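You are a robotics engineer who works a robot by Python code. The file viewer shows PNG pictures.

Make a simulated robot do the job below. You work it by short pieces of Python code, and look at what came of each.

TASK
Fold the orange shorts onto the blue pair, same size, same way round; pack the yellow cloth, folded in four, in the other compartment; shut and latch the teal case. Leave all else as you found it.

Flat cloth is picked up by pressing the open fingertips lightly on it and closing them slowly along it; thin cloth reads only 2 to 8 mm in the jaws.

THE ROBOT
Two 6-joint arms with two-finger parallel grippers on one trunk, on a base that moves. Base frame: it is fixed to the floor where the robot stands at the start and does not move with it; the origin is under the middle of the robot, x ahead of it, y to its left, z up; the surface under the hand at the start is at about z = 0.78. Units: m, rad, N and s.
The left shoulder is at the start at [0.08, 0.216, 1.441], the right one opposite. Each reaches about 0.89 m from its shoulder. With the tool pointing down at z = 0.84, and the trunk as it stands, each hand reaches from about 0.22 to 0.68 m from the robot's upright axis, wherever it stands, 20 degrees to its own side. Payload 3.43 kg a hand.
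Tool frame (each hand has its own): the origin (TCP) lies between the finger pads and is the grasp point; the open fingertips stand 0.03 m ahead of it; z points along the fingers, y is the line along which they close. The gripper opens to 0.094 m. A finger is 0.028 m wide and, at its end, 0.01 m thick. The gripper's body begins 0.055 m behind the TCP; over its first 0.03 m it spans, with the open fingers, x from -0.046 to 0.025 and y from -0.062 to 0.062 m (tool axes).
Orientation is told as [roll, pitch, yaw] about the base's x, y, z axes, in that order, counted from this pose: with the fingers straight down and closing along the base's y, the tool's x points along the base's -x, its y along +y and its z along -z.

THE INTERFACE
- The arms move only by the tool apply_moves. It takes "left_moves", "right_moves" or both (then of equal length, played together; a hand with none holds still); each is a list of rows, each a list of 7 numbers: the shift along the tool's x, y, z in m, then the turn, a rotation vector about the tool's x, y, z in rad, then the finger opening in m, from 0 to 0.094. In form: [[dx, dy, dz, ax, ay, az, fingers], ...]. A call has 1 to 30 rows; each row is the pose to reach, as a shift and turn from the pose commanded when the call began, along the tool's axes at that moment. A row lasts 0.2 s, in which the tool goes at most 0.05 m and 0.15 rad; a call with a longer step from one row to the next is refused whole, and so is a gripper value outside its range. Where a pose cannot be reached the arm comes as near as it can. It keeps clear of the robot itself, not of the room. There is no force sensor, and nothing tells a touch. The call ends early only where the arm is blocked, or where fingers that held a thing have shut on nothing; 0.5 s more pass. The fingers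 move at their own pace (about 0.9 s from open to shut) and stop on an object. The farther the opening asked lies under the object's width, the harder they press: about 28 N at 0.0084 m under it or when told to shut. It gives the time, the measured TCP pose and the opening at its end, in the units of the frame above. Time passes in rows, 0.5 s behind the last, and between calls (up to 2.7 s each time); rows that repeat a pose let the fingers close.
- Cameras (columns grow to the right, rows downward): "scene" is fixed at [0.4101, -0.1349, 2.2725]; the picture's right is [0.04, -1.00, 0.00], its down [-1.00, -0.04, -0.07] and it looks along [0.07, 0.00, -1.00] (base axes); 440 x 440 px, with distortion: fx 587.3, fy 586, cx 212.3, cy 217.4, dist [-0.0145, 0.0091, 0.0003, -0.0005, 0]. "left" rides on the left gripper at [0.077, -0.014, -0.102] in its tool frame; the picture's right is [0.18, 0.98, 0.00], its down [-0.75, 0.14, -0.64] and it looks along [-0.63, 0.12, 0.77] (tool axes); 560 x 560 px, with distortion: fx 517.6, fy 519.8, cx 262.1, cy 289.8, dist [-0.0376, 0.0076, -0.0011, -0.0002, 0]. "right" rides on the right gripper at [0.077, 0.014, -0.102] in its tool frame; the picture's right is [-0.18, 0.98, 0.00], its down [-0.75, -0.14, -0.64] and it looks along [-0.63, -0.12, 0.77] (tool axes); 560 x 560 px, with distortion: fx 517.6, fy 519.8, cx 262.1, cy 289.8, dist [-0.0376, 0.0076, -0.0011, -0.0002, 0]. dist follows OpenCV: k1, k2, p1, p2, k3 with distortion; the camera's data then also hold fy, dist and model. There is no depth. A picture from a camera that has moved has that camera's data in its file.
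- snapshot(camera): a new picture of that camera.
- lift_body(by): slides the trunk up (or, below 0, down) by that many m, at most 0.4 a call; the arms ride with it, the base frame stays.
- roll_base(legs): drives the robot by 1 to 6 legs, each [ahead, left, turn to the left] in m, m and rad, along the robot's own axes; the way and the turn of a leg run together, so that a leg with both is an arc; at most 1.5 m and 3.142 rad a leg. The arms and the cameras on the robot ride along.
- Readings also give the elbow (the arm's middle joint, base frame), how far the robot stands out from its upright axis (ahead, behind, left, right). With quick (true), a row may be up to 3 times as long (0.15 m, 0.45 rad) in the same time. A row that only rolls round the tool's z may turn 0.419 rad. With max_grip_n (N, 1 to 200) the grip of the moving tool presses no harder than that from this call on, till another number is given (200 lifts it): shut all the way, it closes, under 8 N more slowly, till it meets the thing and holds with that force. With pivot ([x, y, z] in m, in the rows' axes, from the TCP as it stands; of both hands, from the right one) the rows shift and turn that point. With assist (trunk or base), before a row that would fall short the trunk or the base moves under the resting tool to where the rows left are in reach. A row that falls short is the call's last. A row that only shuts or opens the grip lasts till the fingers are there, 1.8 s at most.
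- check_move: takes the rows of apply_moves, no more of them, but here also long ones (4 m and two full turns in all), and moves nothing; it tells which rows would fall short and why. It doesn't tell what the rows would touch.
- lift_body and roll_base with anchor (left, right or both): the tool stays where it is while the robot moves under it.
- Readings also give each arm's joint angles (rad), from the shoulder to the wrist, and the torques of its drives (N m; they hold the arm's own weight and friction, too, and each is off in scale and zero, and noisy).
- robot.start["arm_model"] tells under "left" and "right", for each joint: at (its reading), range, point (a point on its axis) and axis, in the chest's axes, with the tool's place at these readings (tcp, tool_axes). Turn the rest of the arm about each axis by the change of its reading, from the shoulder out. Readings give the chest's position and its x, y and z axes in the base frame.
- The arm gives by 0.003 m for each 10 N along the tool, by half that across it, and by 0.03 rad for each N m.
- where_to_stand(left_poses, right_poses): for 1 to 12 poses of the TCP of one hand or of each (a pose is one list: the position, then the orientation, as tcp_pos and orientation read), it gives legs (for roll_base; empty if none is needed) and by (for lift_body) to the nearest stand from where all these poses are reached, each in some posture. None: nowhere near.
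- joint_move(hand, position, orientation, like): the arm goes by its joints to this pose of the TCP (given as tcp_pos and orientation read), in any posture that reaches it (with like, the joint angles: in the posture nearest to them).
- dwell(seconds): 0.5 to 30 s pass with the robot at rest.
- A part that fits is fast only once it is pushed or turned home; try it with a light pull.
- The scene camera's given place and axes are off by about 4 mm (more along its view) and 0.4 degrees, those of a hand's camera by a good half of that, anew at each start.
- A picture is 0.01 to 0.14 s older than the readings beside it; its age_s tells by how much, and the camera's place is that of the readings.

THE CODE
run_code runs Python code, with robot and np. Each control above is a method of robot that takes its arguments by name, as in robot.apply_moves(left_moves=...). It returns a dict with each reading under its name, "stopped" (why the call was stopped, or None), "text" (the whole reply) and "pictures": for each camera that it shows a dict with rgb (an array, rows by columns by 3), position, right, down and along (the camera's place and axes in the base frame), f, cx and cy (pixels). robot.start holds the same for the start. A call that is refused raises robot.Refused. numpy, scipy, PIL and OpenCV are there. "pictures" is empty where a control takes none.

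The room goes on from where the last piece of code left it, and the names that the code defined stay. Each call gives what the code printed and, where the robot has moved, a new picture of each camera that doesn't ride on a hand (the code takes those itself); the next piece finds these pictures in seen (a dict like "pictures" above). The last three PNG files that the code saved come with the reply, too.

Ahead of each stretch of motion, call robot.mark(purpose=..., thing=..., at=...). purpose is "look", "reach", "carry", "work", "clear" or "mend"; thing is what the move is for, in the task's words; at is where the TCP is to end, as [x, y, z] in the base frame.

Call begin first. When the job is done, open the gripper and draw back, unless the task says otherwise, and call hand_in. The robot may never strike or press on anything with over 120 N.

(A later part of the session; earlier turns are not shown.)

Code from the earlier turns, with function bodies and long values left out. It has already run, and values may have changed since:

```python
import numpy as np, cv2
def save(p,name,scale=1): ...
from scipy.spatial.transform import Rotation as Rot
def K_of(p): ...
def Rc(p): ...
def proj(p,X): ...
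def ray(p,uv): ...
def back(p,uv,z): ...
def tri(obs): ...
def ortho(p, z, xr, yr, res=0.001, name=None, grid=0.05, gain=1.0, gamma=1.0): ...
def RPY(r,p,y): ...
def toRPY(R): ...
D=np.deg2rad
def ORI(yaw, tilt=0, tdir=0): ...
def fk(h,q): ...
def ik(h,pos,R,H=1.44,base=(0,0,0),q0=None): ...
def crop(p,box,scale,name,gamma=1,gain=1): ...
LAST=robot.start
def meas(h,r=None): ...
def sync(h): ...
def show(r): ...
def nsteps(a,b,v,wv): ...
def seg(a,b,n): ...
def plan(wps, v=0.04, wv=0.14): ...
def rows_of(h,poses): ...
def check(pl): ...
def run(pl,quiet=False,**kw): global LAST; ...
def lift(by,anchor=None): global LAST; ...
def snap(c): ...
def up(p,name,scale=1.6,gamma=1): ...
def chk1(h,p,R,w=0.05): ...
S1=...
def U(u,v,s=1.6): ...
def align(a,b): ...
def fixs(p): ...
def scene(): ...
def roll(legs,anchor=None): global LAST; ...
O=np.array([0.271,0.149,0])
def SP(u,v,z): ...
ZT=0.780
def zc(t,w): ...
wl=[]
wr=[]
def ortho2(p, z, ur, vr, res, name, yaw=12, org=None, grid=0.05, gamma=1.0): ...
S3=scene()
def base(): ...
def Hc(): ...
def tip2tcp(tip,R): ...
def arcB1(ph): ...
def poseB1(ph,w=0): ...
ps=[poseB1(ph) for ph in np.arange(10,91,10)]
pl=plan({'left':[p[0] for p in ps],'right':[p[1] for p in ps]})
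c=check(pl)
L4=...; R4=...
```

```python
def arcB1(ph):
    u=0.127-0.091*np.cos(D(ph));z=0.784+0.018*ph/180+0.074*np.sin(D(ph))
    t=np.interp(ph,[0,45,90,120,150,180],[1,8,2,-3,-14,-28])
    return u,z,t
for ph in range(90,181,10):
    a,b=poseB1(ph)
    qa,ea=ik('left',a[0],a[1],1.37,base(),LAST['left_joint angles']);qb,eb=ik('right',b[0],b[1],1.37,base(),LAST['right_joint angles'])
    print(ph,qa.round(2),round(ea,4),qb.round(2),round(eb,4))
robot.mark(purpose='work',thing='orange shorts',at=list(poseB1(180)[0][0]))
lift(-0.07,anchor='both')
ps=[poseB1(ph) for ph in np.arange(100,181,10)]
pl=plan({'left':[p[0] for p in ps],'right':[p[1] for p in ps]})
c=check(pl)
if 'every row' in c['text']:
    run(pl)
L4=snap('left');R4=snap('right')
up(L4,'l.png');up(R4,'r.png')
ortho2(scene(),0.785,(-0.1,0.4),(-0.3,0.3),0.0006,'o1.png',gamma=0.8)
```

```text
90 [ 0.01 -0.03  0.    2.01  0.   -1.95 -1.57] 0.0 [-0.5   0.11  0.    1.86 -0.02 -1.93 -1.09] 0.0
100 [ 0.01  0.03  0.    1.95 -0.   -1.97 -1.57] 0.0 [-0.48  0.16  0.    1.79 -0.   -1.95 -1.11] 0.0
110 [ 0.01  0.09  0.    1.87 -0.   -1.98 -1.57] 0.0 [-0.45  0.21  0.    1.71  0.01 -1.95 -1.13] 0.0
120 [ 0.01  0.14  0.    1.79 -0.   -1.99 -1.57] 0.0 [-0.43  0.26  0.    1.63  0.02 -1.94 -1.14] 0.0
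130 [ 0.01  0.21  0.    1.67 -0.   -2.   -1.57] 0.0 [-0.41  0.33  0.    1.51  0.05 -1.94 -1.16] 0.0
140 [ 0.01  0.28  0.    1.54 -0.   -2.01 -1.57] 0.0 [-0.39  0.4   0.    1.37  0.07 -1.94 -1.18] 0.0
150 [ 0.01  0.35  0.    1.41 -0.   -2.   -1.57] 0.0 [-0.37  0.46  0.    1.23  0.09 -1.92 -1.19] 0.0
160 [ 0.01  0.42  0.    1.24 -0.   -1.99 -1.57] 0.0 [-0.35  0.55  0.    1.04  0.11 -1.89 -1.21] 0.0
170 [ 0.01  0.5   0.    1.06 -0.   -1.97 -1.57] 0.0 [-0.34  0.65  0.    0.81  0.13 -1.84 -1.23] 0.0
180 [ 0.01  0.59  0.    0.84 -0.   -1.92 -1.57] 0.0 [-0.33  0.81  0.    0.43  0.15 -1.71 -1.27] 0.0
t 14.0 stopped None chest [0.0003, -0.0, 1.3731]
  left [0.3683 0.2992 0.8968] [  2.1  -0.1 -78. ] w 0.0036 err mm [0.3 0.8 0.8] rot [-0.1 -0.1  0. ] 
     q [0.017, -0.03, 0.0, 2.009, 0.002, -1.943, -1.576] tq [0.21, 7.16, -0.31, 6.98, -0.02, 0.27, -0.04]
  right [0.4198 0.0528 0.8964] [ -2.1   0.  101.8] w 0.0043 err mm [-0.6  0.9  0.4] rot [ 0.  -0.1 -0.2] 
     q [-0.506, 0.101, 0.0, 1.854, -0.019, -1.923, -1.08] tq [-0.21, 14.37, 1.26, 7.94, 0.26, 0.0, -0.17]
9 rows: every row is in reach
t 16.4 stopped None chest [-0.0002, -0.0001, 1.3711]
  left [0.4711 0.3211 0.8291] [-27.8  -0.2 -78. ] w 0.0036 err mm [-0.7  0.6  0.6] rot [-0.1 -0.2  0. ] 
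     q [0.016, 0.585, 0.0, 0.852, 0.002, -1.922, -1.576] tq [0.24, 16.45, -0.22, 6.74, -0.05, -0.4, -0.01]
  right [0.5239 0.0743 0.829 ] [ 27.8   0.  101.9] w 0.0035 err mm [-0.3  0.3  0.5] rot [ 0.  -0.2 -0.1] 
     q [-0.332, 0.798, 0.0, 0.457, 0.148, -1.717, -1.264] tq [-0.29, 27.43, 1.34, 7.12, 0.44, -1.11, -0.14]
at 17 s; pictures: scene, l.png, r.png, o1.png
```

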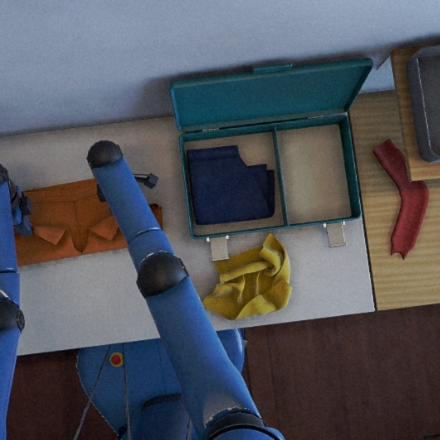

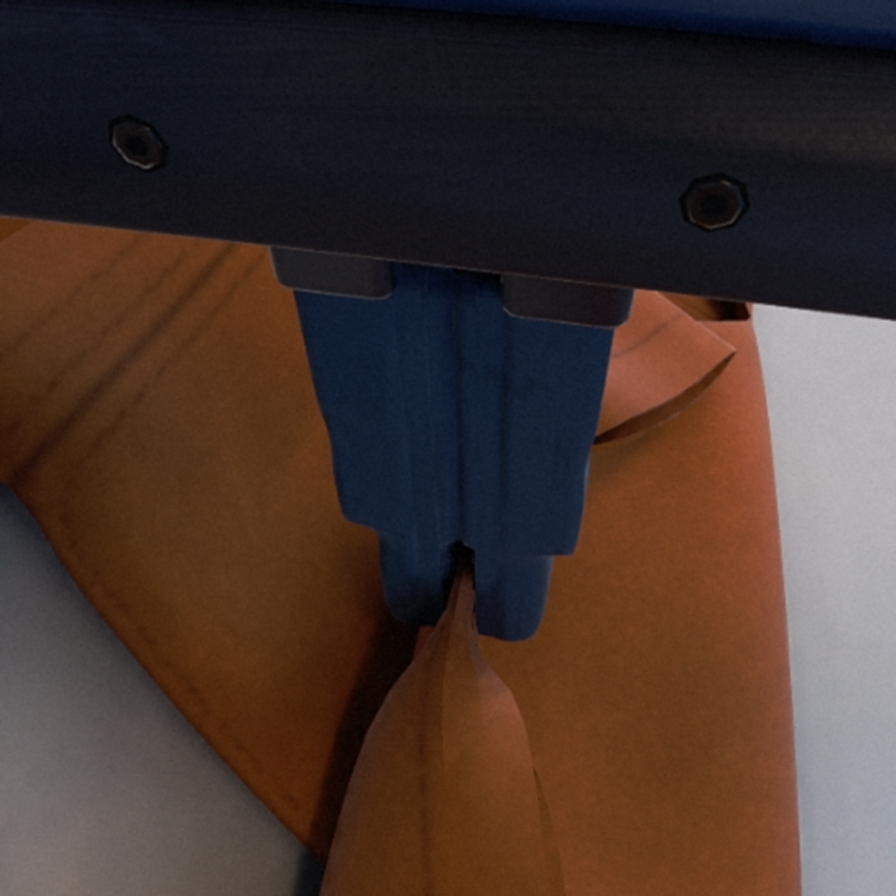

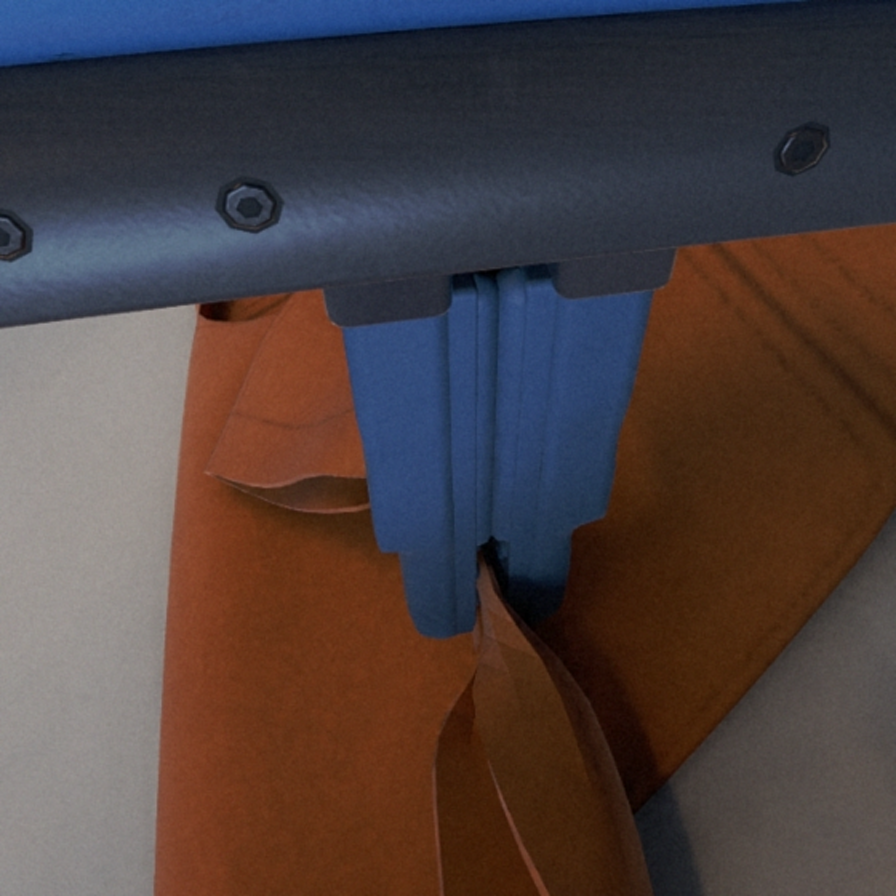

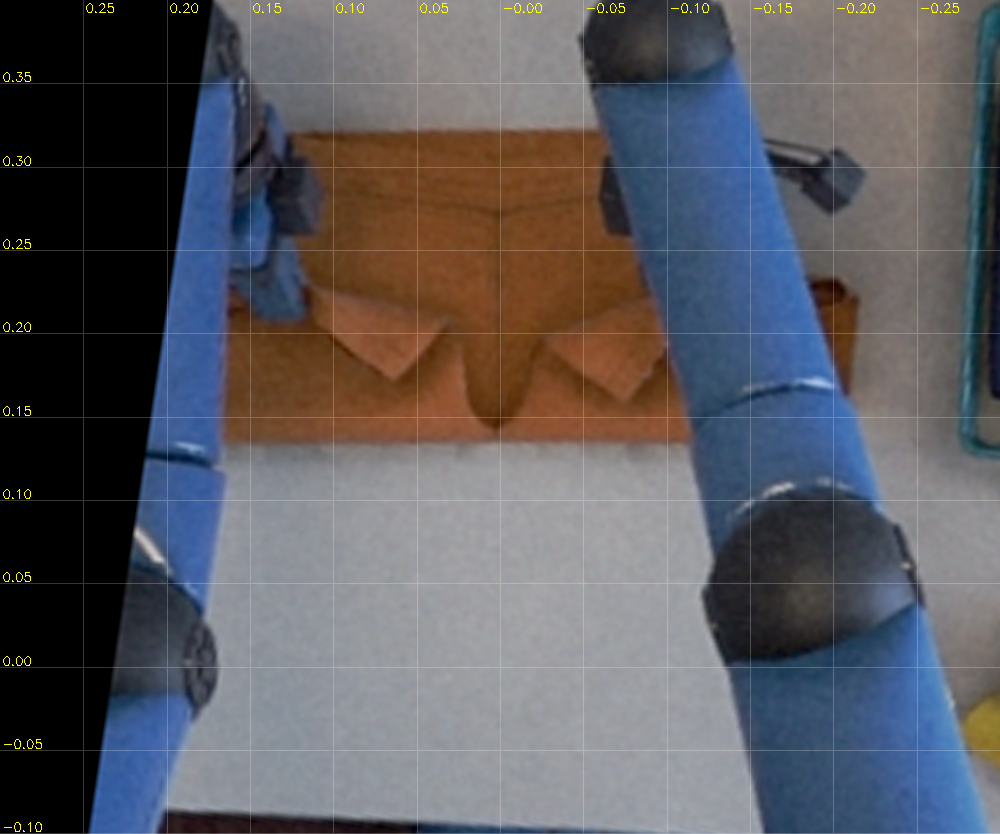

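```python
def pB(u,z,t,w):
    RL=ORI(-78,t,12);RR=ORI(102,t,12)
    return (tip2tcp(SP(u,0.126,z),RL),RL,w),(tip2tcp(SP(u,-0.126,z),RR),RR,w)
ps=[pB(0.211,0.800,-28,0),pB(0.211,0.803,-27,0.02),pB(0.213,0.807,-25,0.04),pB(0.215,0.809,-24,0.055),pB(0.215,0.809,-24,0.055)]
pl=plan({'left':[p[0] for p in ps],'right':[p[1] for p in ps]})
c=check(pl)
if 'every row' in c['text']:
    robot.mark(purpose='clear',thing='orange shorts',at=list(ps[-1][0][0]))
    run(pl)
L4=snap('left');R4=snap('right')
up(L4,'l.png');up(R4,'r.png')
ortho2(scene(),0.785,(-0.1,0.4),(-0.3,0.3),0.0006,'o1.png',gamma=0.8)
```

```text
5 rows: every row is in reach
t 18.5 stopped None chest [0.0006, 0.0, 1.3711]
  left [0.4673 0.3198 0.8363] [-23.9  -0.1 -77.9] w 0.0551 err mm [ 0.3  0.3 -0.1] rot [-0.1 -0.1  0.1] 
     q [0.016, 0.504, 0.0, 1.031, 0.002, -1.955, -1.573] tq [0.33, 16.44, -0.3, 6.48, -0.02, -0.28, -0.05]
  right [0.5189 0.0735 0.836 ] [ 24.3   0.2 101.9] w 0.0551 err mm [-0.5  0.5 -0.4] rot [-0.2  0.3 -0.1] 
     q [-0.342, 0.658, 0.0, 0.764, 0.136, -1.824, -1.23] tq [-0.27, 26.87, 1.22, 7.07, 0.48, -0.82, -0.22]
at 19 s; pictures: scene, l.png, r.png, o1.png
```

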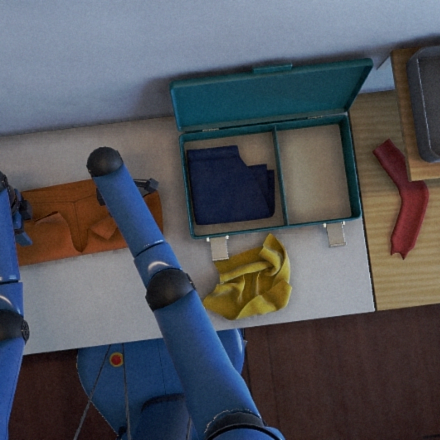

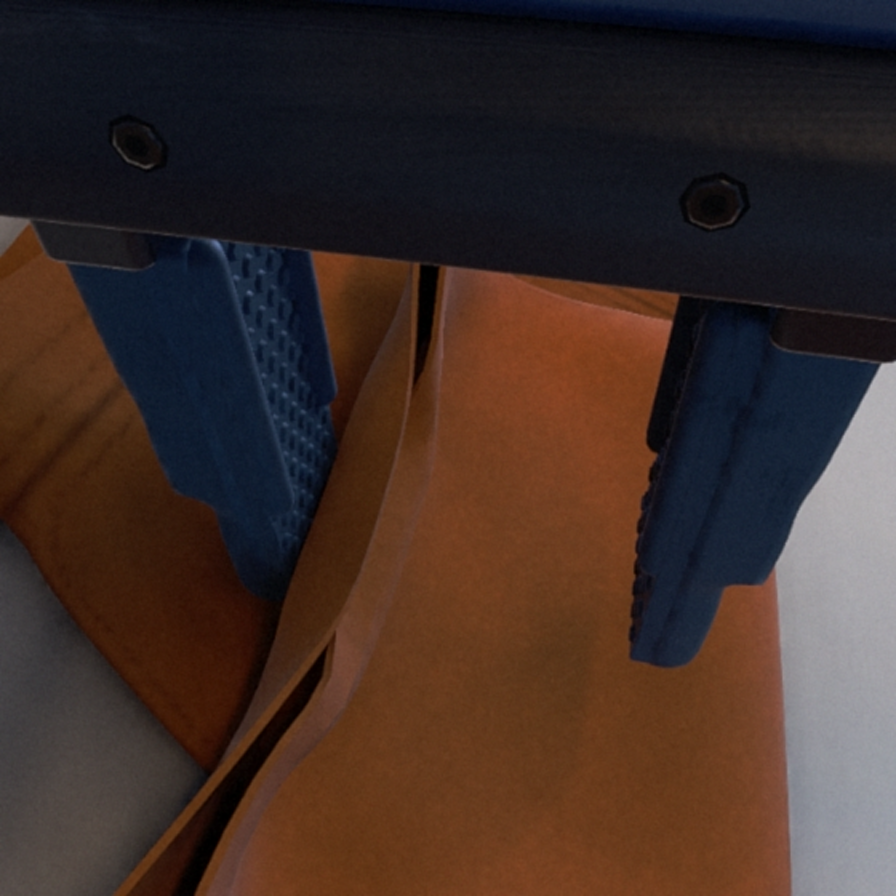

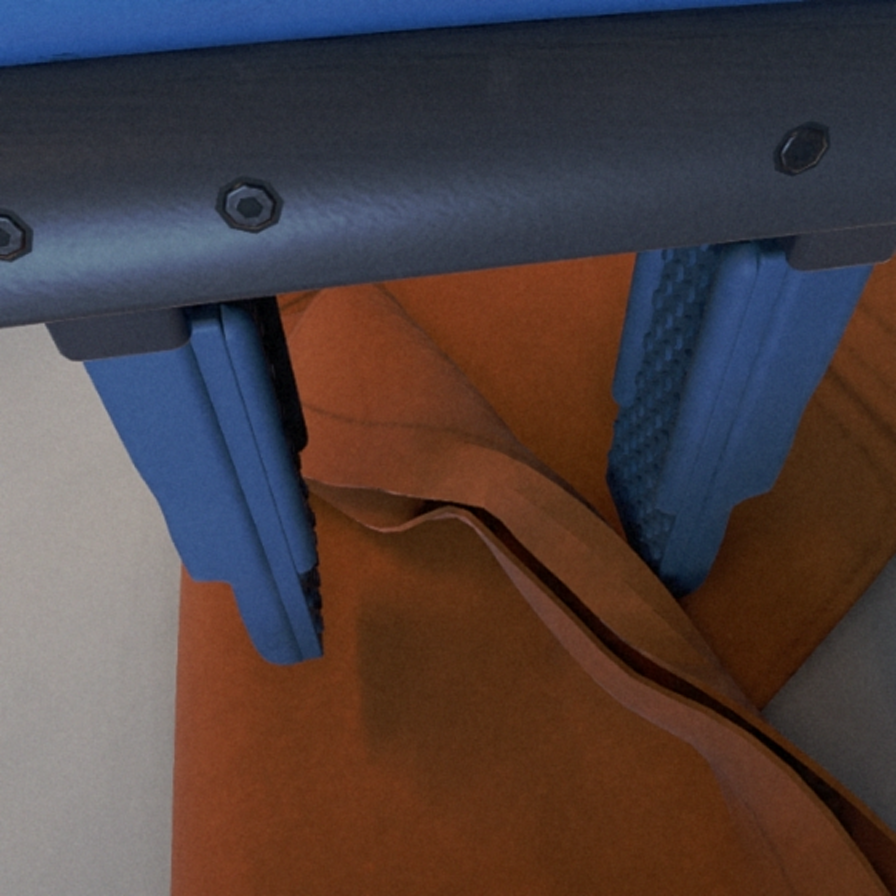

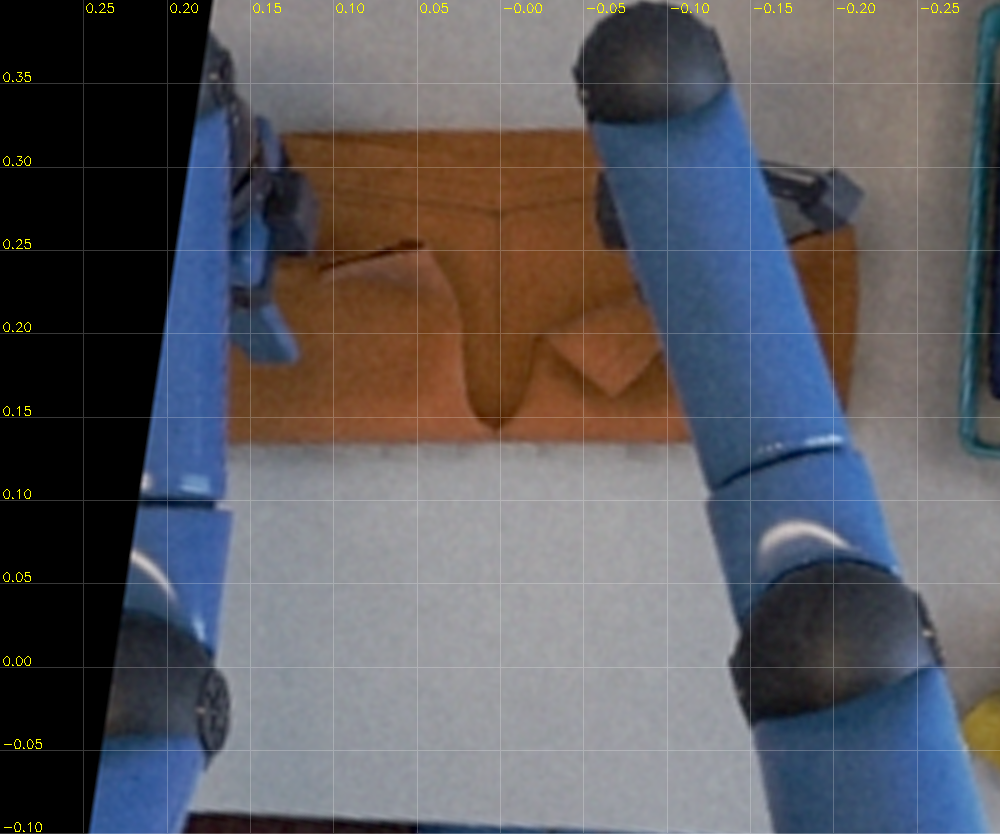

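```python
def pL(u,v,z,t,w): R=ORI(-78,t,12);return (tip2tcp(SP(u,v,z),R),R,w)
def pR(u,v,z,t,w): R=ORI(102,t,12);return (tip2tcp(SP(u,v,z),R),R,w)
pl=plan({'left':[pL(0.235,0.126,0.806,-10,0.055),pL(0.255,0.126,0.804,3,0.055),pL(0.285,0.126,0.804,5,0.055),pL(0.295,0.126,0.83,5,0.055)],
         'right':[pR(0.213,-0.126,0.803,-10,0.055),pR(0.218,-0.122,0.798,3,0.055),pR(0.285,-0.112,0.799,5,0.055),pR(0.295,-0.112,0.83,5,0.055)]},v=0.02)
c=check(pl)
if 'every row' in c['text']:
    robot.mark(purpose='work',thing='orange shorts',at=list(pl['right'][-1][0]))
    run(pl)
L4=snap('left');R4=snap('right')
up(L4,'l.png');up(R4,'r.png')
ortho2(scene(),0.785,(-0.1,0.4),(-0.3,0.3),0.0006,'o1.png',gamma=0.8)
```

```text
10 rows: every row is in reach
t 21.1 stopped None chest [0.0, -0.0002, 1.3711]
  left [0.5309 0.3333 0.8603] [  4.9  -0.3 -78. ] w 0.0551 err mm [0.1 0.3 0.4] rot [-0.3  0.   0. ] 
     q [0.016, 0.38, 0.0, 1.356, 0.005, -1.651, -1.574] tq [0.64, 14.85, -0.27, 7.73, -0.04, 0.17, -0.09]
  right [0.5797 0.1003 0.8602] [ -4.9  -0.2 101.9] w 0.0551 err mm [-0.6  0.1  0.3] rot [ 0.2  0.1 -0.1] 
     q [-0.386, 0.513, 0.0, 1.145, -0.028, -1.578, -1.196] tq [-0.23, 25.61, 1.3, 8.53, 0.26, 0.05, -0.18]
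at 21 s; pictures: scene, l.png, r.png, o1.png
```

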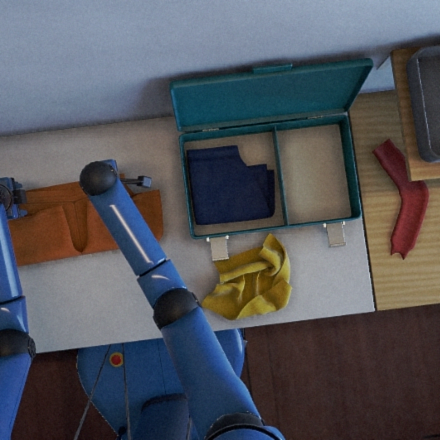

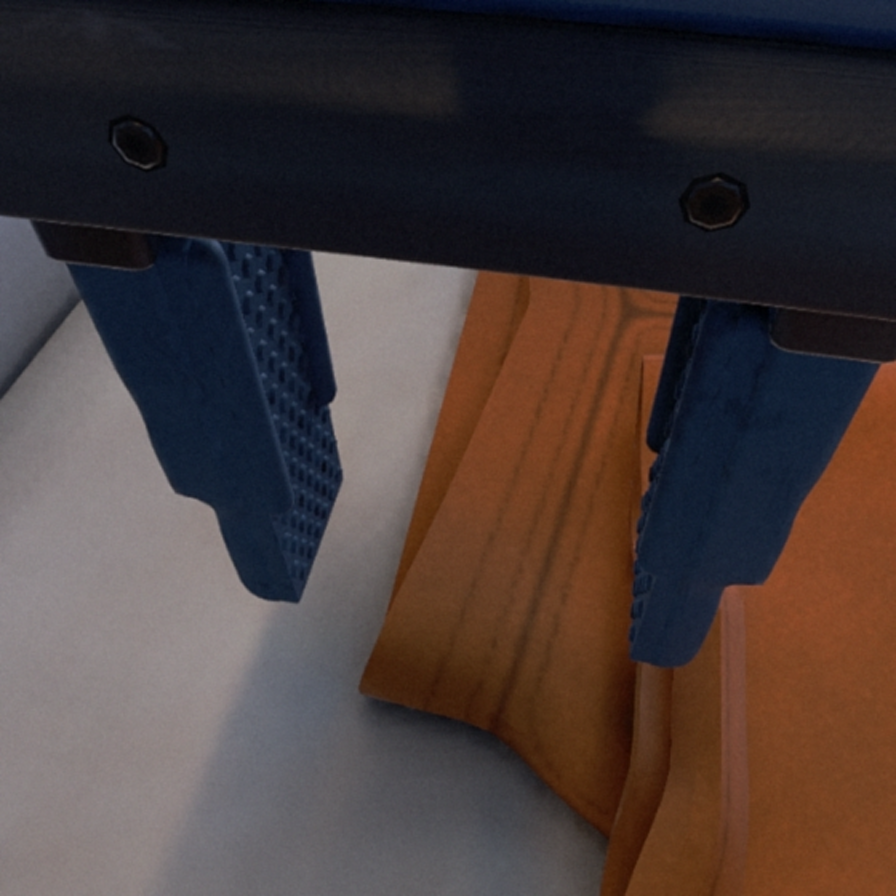

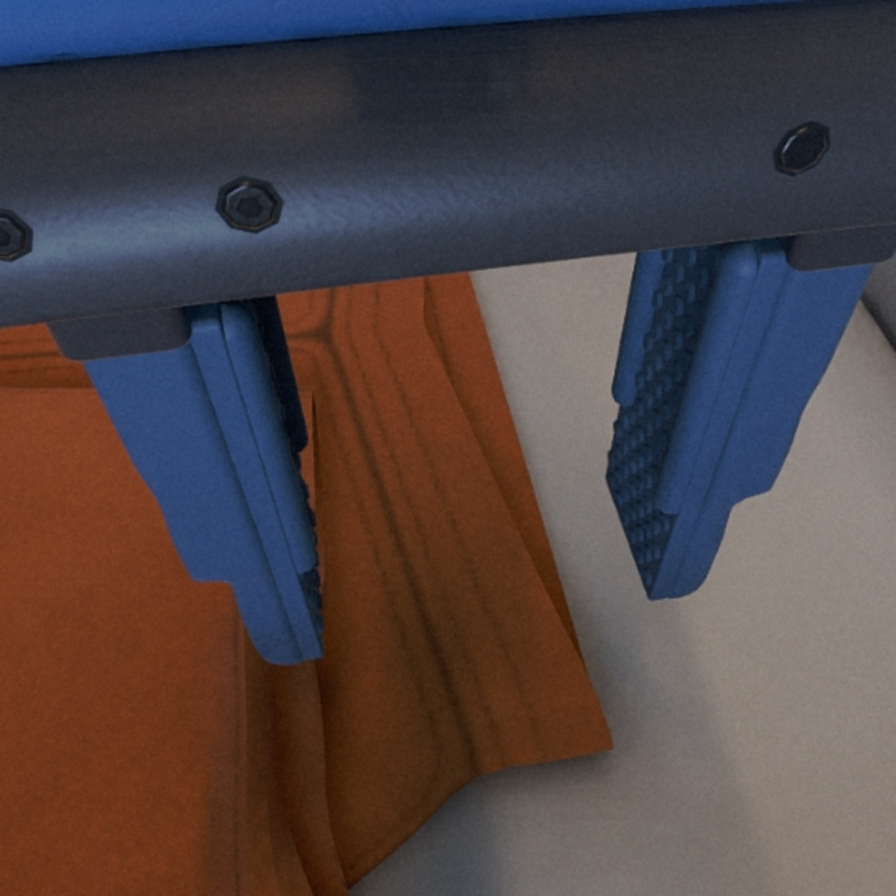

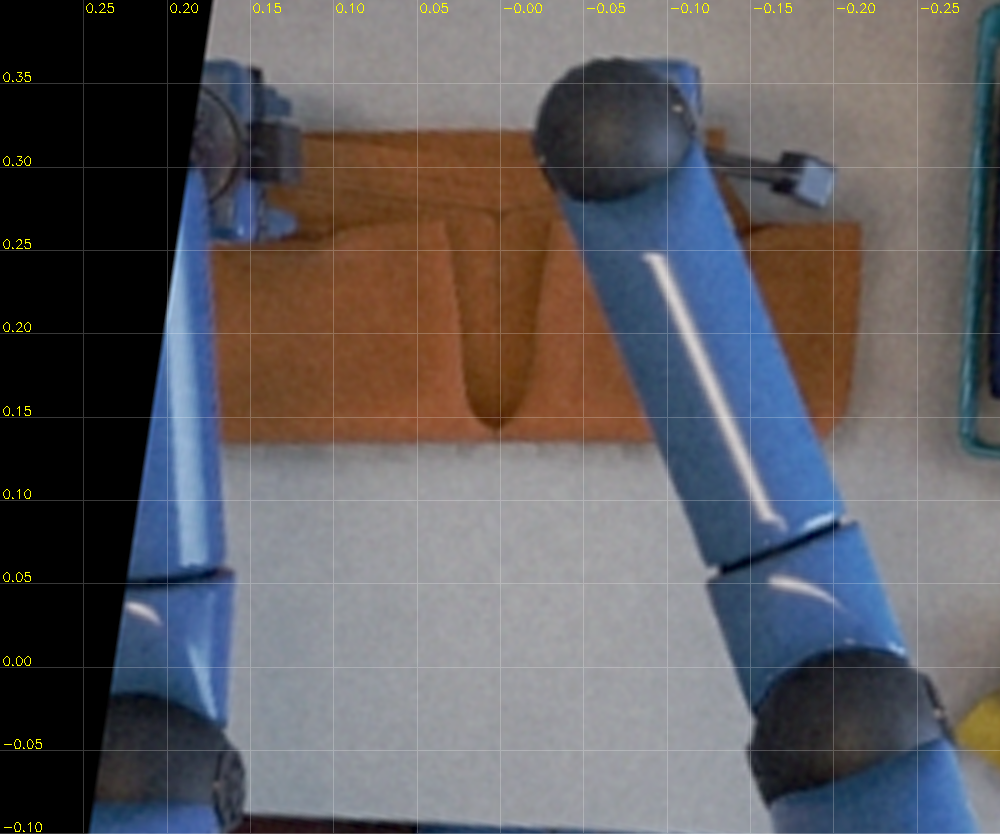

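```python
def pV(u,v,z,t,w,yaw=12): # fingers lean toward -v for t>0
    R=ORI(yaw,t,-78);return (tip2tcp(SP(u,v,z),R),R,w)
pl=plan({'left':[(SP(0.25,0.16,0.885),ORI(-30),0.07),pV(0.21,0.183,0.835,4,0.082)],
         'right':[((0.41,0.0,0.905),ORI(102),0.06),((0.36,-0.17,0.905),ORI(102),0.06)]})
c=check(pl)
if 'every row' in c['text']:
    robot.mark(purpose='reach',thing='orange shorts',at=list(pl['left'][-1][0]))
    run(pl)
L5=snap('left');R5=snap('right');S5=scene()
up(L5,'l.png');up(R5,'r.png')
ortho2(L5,0.79,(0.1,0.4),(0.0,0.3),0.0004,'o1.png',gamma=0.8)
```

```text
13 rows: every row is in reach
t 24.2 stopped None chest [-0.0001, -0.0001, 1.3711]
  left [0.4379 0.3743 0.8648] [-4.   0.2 12. ] w 0.0822 err mm [-0.   0.6 -0.1] rot [-0.   0.2 -0. ] 
     q [0.187, 0.216, 0.0, 1.609, 0.072, -1.84, -0.155] tq [-0.05, 12.29, -0.19, 7.25, 0.03, 0.06, -0.08]
  right [ 0.3587 -0.1697  0.9051] [ -0.2  -0.2 101.8] w 0.0611 err mm [-1.3  0.3  0.1] rot [ 0.3 -0.1 -0.2] 
     q [0.093, -0.283, 0.0, 2.279, 0.005, -1.993, -1.67] tq [-0.41, 5.43, 1.19, 7.89, 0.24, -0.06, -0.14]
at 24 s; pictures: scene, l.png, r.png, o1.png
```

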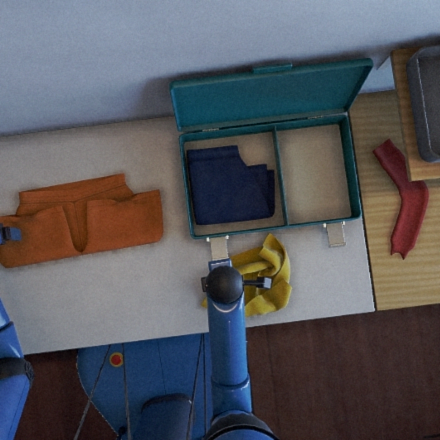

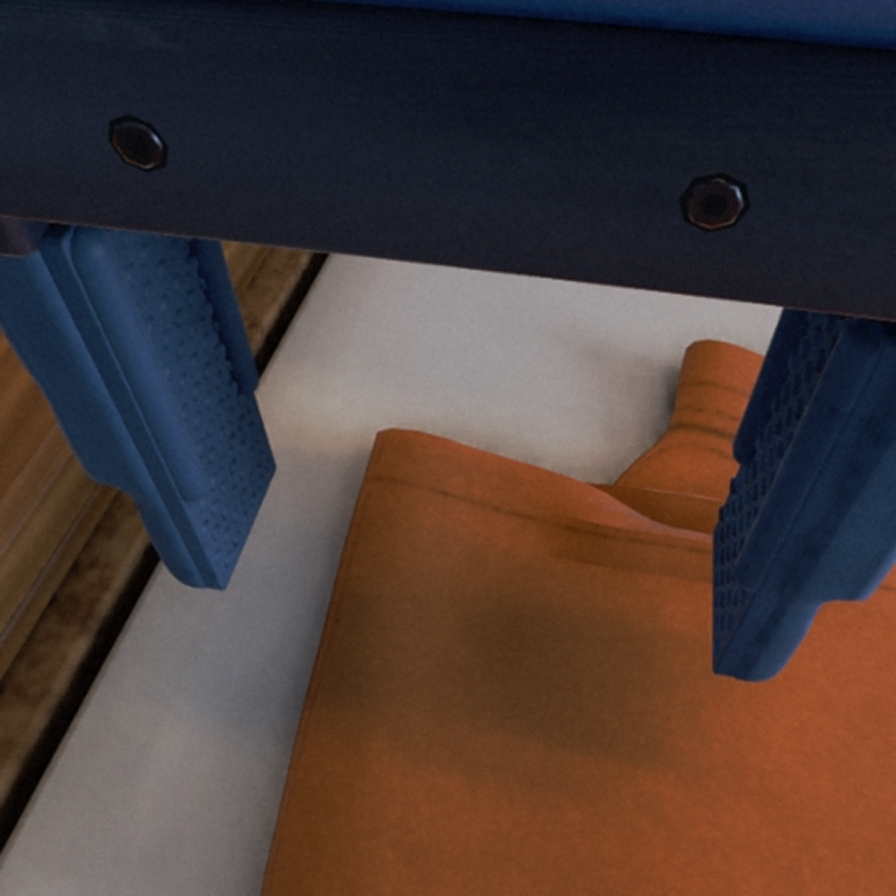

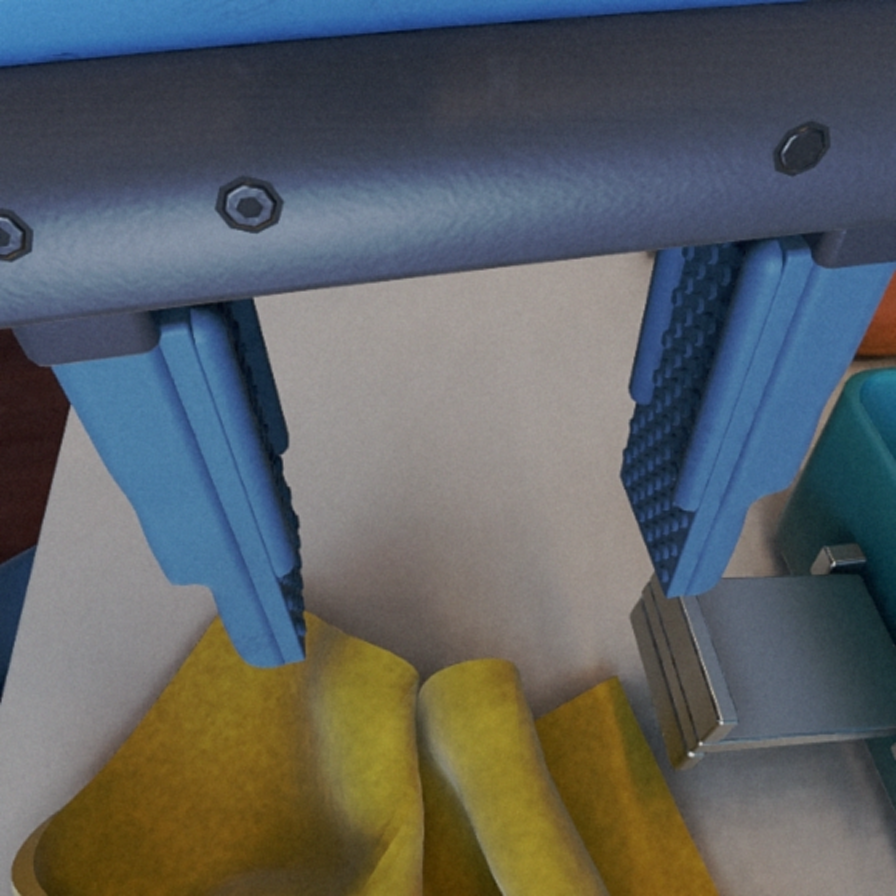

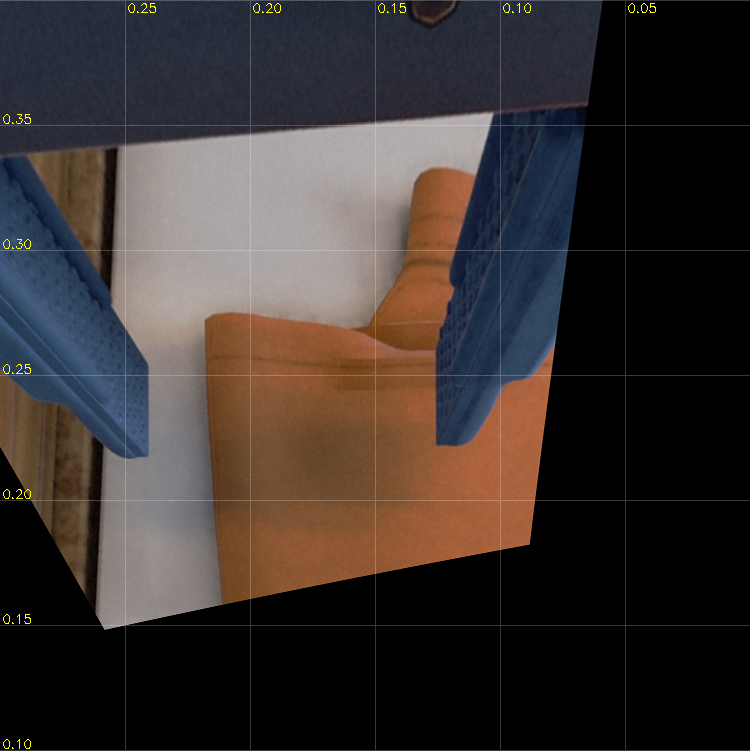

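```python
def pVz(u,v,t,w,press=0.0015,yaw=12):
    R=ORI(yaw,t,-78);p=tip2tcp(SP(u,v,ZT),R);p[2]=zc(t,w)-press
    return (p,R,w)
wl=[pV(0.21,0.182,0.795,4,0.082),pVz(0.21,0.182,4,0.082)+(2,),pVz(0.21,0.182,4,0.082)]
for w in np.r_[np.linspace(0.074,0.0,11),0,0]:
    wl.append(pVz(0.21,0.182-(0.082-max(w,0.01))*0.5,4,w,press=0.0015 if w>0.02 else -0.001))
pl=plan({'left':wl},v=0.025)
c=check(pl)
if 'every row' in c['text']:
    robot.mark(purpose='reach',thing='orange shorts',at=list(pl['left'][-1][0]))
    run(pl)
L5=snap('left');S5=scene()
up(L5,'l.png')
ortho2(S5,0.785,(-0.1,0.4),(-0.3,0.3),0.0006,'o1.png',gamma=0.8)
```

```text
18 rows: every row is in reach
t 32.6 stopped None chest [-0.0006, -0.0002, 1.3711]
  left [0.4462 0.3392 0.8143] [-4.2  0.  12.2] w 0.0085 err mm [0.6 1.7 3.2] rot [-0.2 -0.   0.2] 
     q [0.105, 0.195, 0.0, 1.477, 0.073, -1.679, -0.082] tq [-0.78, 9.09, -0.29, 5.16, 0.47, 0.22, -0.04]
  right [ 0.3585 -0.1693  0.9051] [ -0.2  -0.1 101.8] w 0.0611 err mm [-1.5  0.7  0.1] rot [ 0.1 -0.1 -0.2] 
     q [0.087, -0.283, 0.0, 2.278, 0.002, -1.993, -1.667] tq [-0.22, 5.33, 1.24, 8.17, 0.32, -0.19, -0.2]
at 33 s; pictures: scene, l.png, o1.png
```

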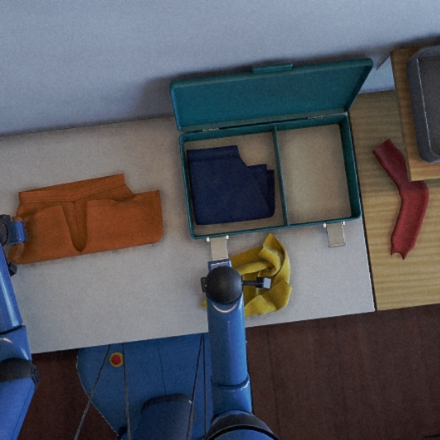

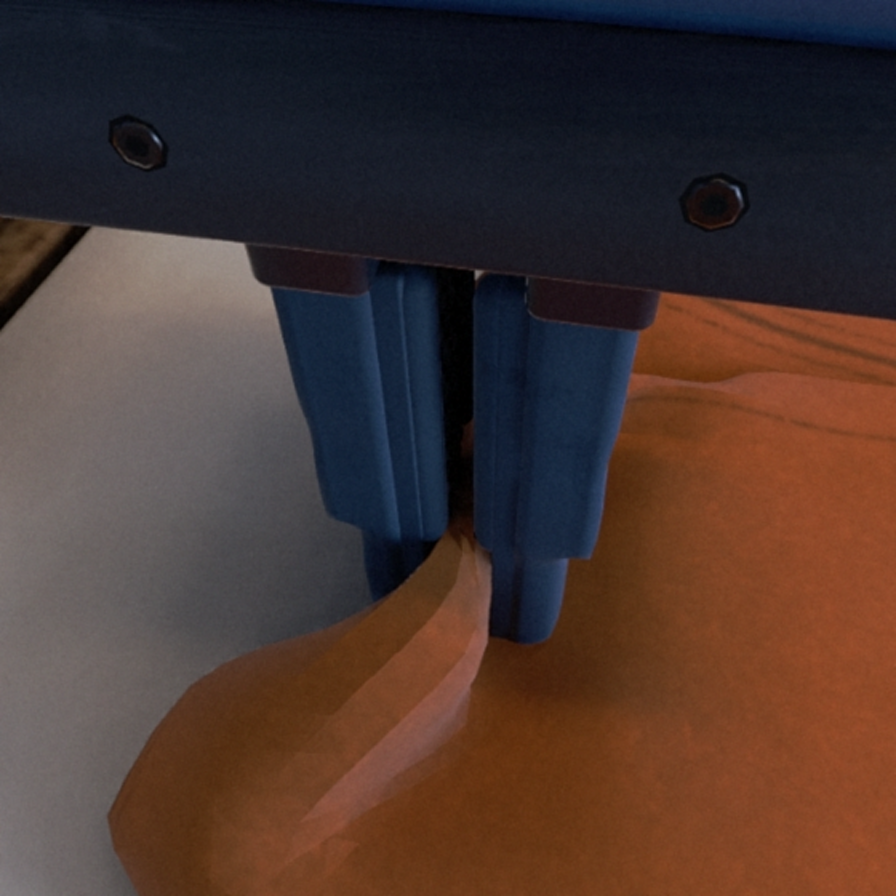

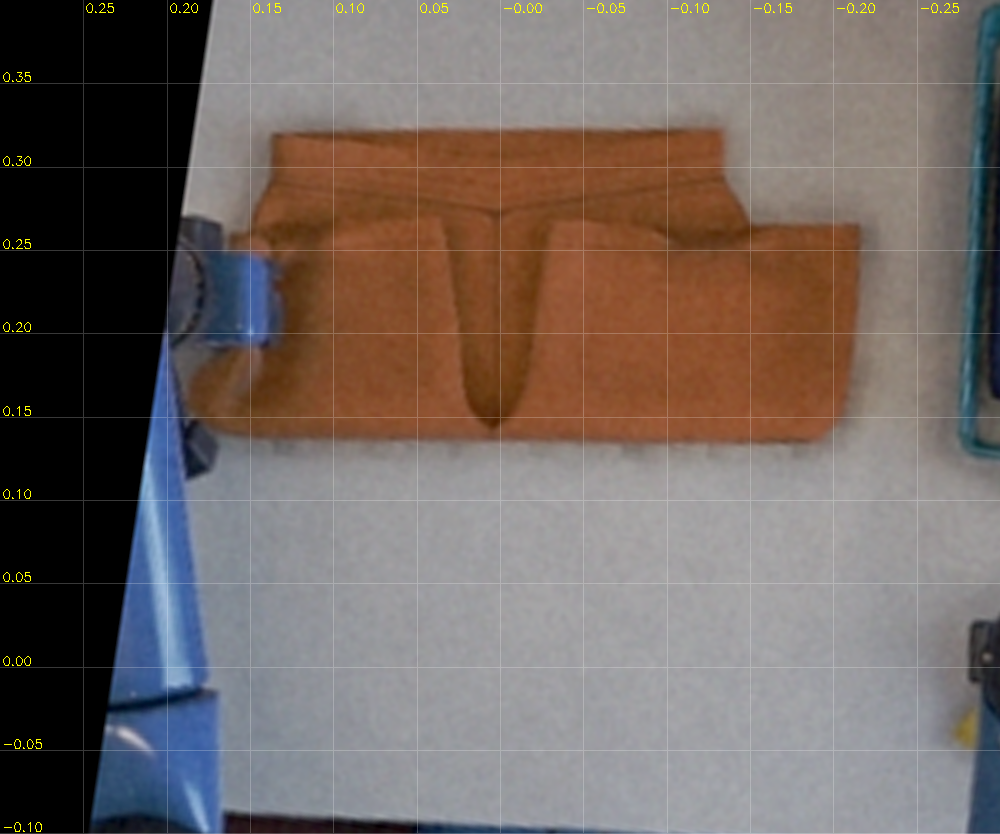

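```python
def poseB2(ph):
    v=0.0095+0.1375*np.cos(D(ph));z=0.784+0.026*ph/180+0.108*np.sin(D(ph))
    t=np.interp(ph,[0,40,90,120,150,180],[4,12,0,-10,-22,-33])
    return pV(0.21,v,z,t,0)
for ph in range(0,181,20):
    a=poseB2(ph);qa,ea=ik('left',a[0],a[1],Hc(),base(),LAST['left_joint angles']);print(ph,qa.round(2),round(ea,4))
pl=plan({'left':[poseB2(ph) for ph in np.arange(10,71,10)]})
c=check(pl)
if 'every row' in c['text']:
    robot.mark(purpose='work',thing='orange shorts',at=list(poseB2(180)[0]))
    run(pl)
L5=snap('left');S5=scene()
up(L5,'l.png')
ortho2(S5,0.785,(-0.1,0.4),(-0.3,0.3),0.0006,'o1.png',gamma=0.8)
```

```text
0 [ 0.1   0.19  0.    1.48  0.07 -1.68 -0.08] 0.0
20 [ 0.12  0.2   0.    1.59  0.14 -1.8  -0.08] 0.0
40 [ 0.1   0.21  0.    1.68  0.22 -1.9  -0.02] 0.0
60 [-0.03  0.23  0.    1.75  0.14 -1.97  0.09] 0.0
80 [-0.18  0.26  0.    1.76  0.05 -2.01  0.21] 0.0015
100 [-0.33  0.31  0.    1.7  -0.06 -2.01  0.32] 0.0042
120 [-0.48  0.38  0.    1.55 -0.17 -2.01  0.42] 0.0001
140 [-0.59  0.47  0.    1.31 -0.28 -1.95  0.52] 0.0
160 [-0.67  0.58  0.    1.   -0.36 -1.86  0.63] 0.0
180 [-0.72  0.76  0.    0.51 -0.42 -1.67  0.77] 0.0
7 rows: every row is in reach
t 34.6 stopped None chest [0.0002, 0.0003, 1.3711]
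  left [0.464  0.2508 0.9255] [-5.   0.  12.2] w 0.0075 err mm [-0.1  0.4  0. ] rot [-0.2 -0.   0.2] 
     q [-0.101, 0.241, 0.0, 1.77, 0.096, -1.998, 0.155] tq [0.65, 12.48, -0.21, 6.98, 0.22, 0.2, -0.08]
  right [ 0.359 -0.169  0.905] [ -0.1  -0.1 101.8] w 0.0611 err mm [-1.  1.  0.] rot [ 0.1 -0.1 -0.2] 
     q [0.087, -0.283, 0.0, 2.278, 0.002, -1.993, -1.667] tq [-0.17, 5.02, 1.28, 8.07, 0.35, -0.14, -0.22]
at 35 s; pictures: scene, l.png, o1.png
```

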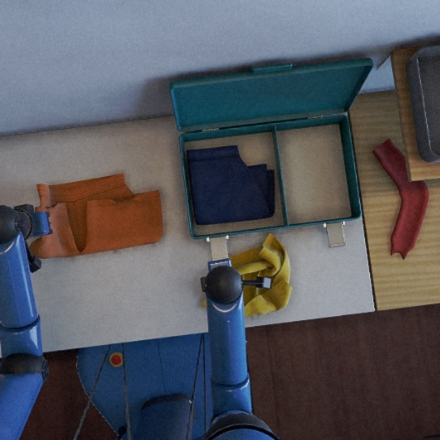

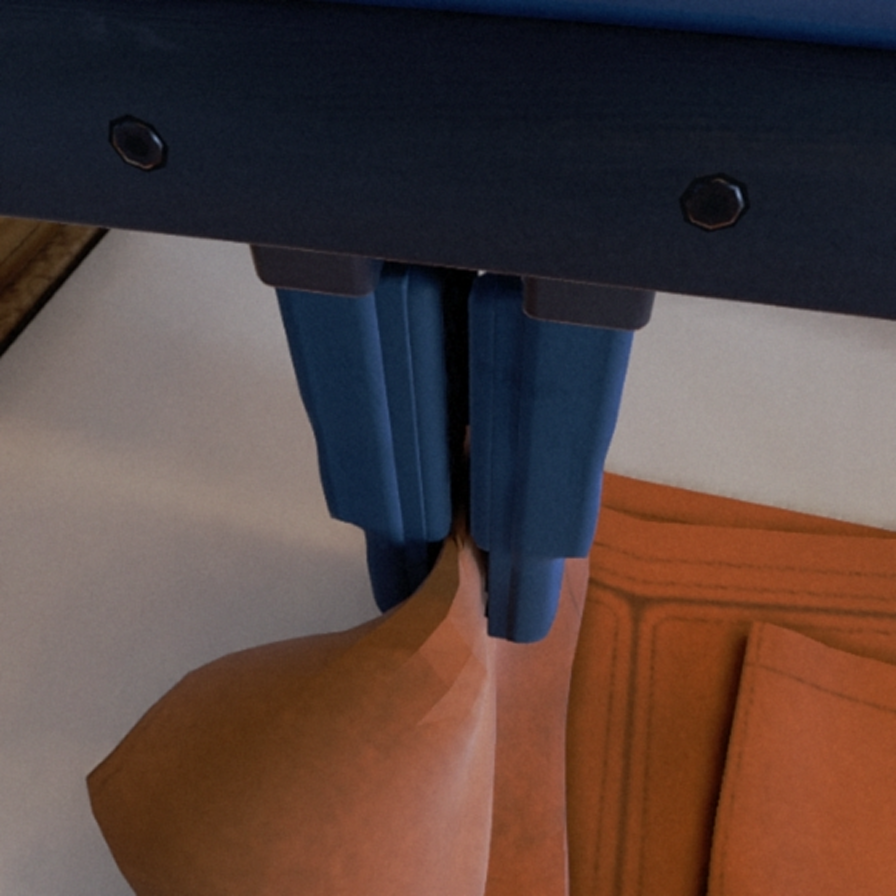

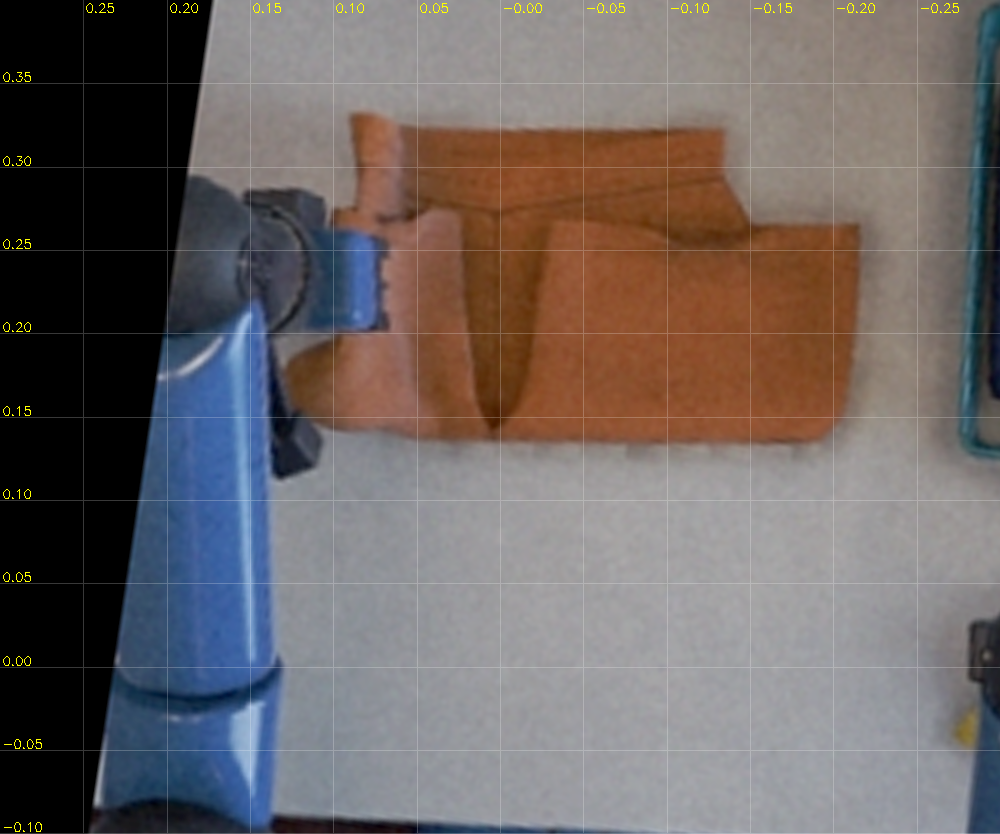

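```python
def lean(R,t,az): return Rot.from_rotvec(np.array([np.sin(D(az)),-np.cos(D(az)),0])*D(t)).as_matrix()@R
def poseB2(ph):
    v=0.0095+0.1375*np.cos(D(ph));z=0.784+0.026*ph/180+0.108*np.sin(D(ph))
    t=np.interp(ph,[0,40,90,120,150,180],[4,12,0,-10,-22,-33])
    R=lean(ORI(12,t,-78),np.interp(ph,[70,90,120,160],[0,4,4,0]),12)
    return (tip2tcp(SP(0.21,v,z),R),R,0)
pl=plan({'left':[poseB2(ph) for ph in np.arange(80,181,10)]})
c=check(pl)
if 'every row' in c['text']:
    run(pl)
L5=snap('left');S5=scene();R5=snap('right')
up(L5,'l.png');up(R5,'r.png')
ortho2(S5,0.79,(-0.1,0.4),(-0.3,0.3),0.0006,'o1.png',gamma=0.8)
```

```text
11 rows: every row is in reach
t 37.9 stopped None chest [-0.0, 0.0001, 1.3711]
  left [0.5063 0.0514 0.8358] [32.9  0.  11.7] w 0.0074 err mm [-0.1 -0.1  0.6] rot [-0.1 -0.  -0.3] 
     q [-0.723, 0.75, 0.0, 0.541, -0.421, -1.686, 0.764] tq [0.66, 18.47, -0.25, 6.48, -0.42, -0.35, -0.09]
  right [ 0.3589 -0.1691  0.9049] [ -0.1  -0.1 101.8] w 0.0611 err mm [-1.1  0.9 -0.1] rot [ 0.1 -0.1 -0.2] 
     q [0.087, -0.283, 0.0, 2.278, 0.002, -1.993, -1.667] tq [0.15, 5.95, 1.3, 8.12, 0.32, -0.15, -0.16]
at 38 s; pictures: scene, l.png, r.png, o1.png
```

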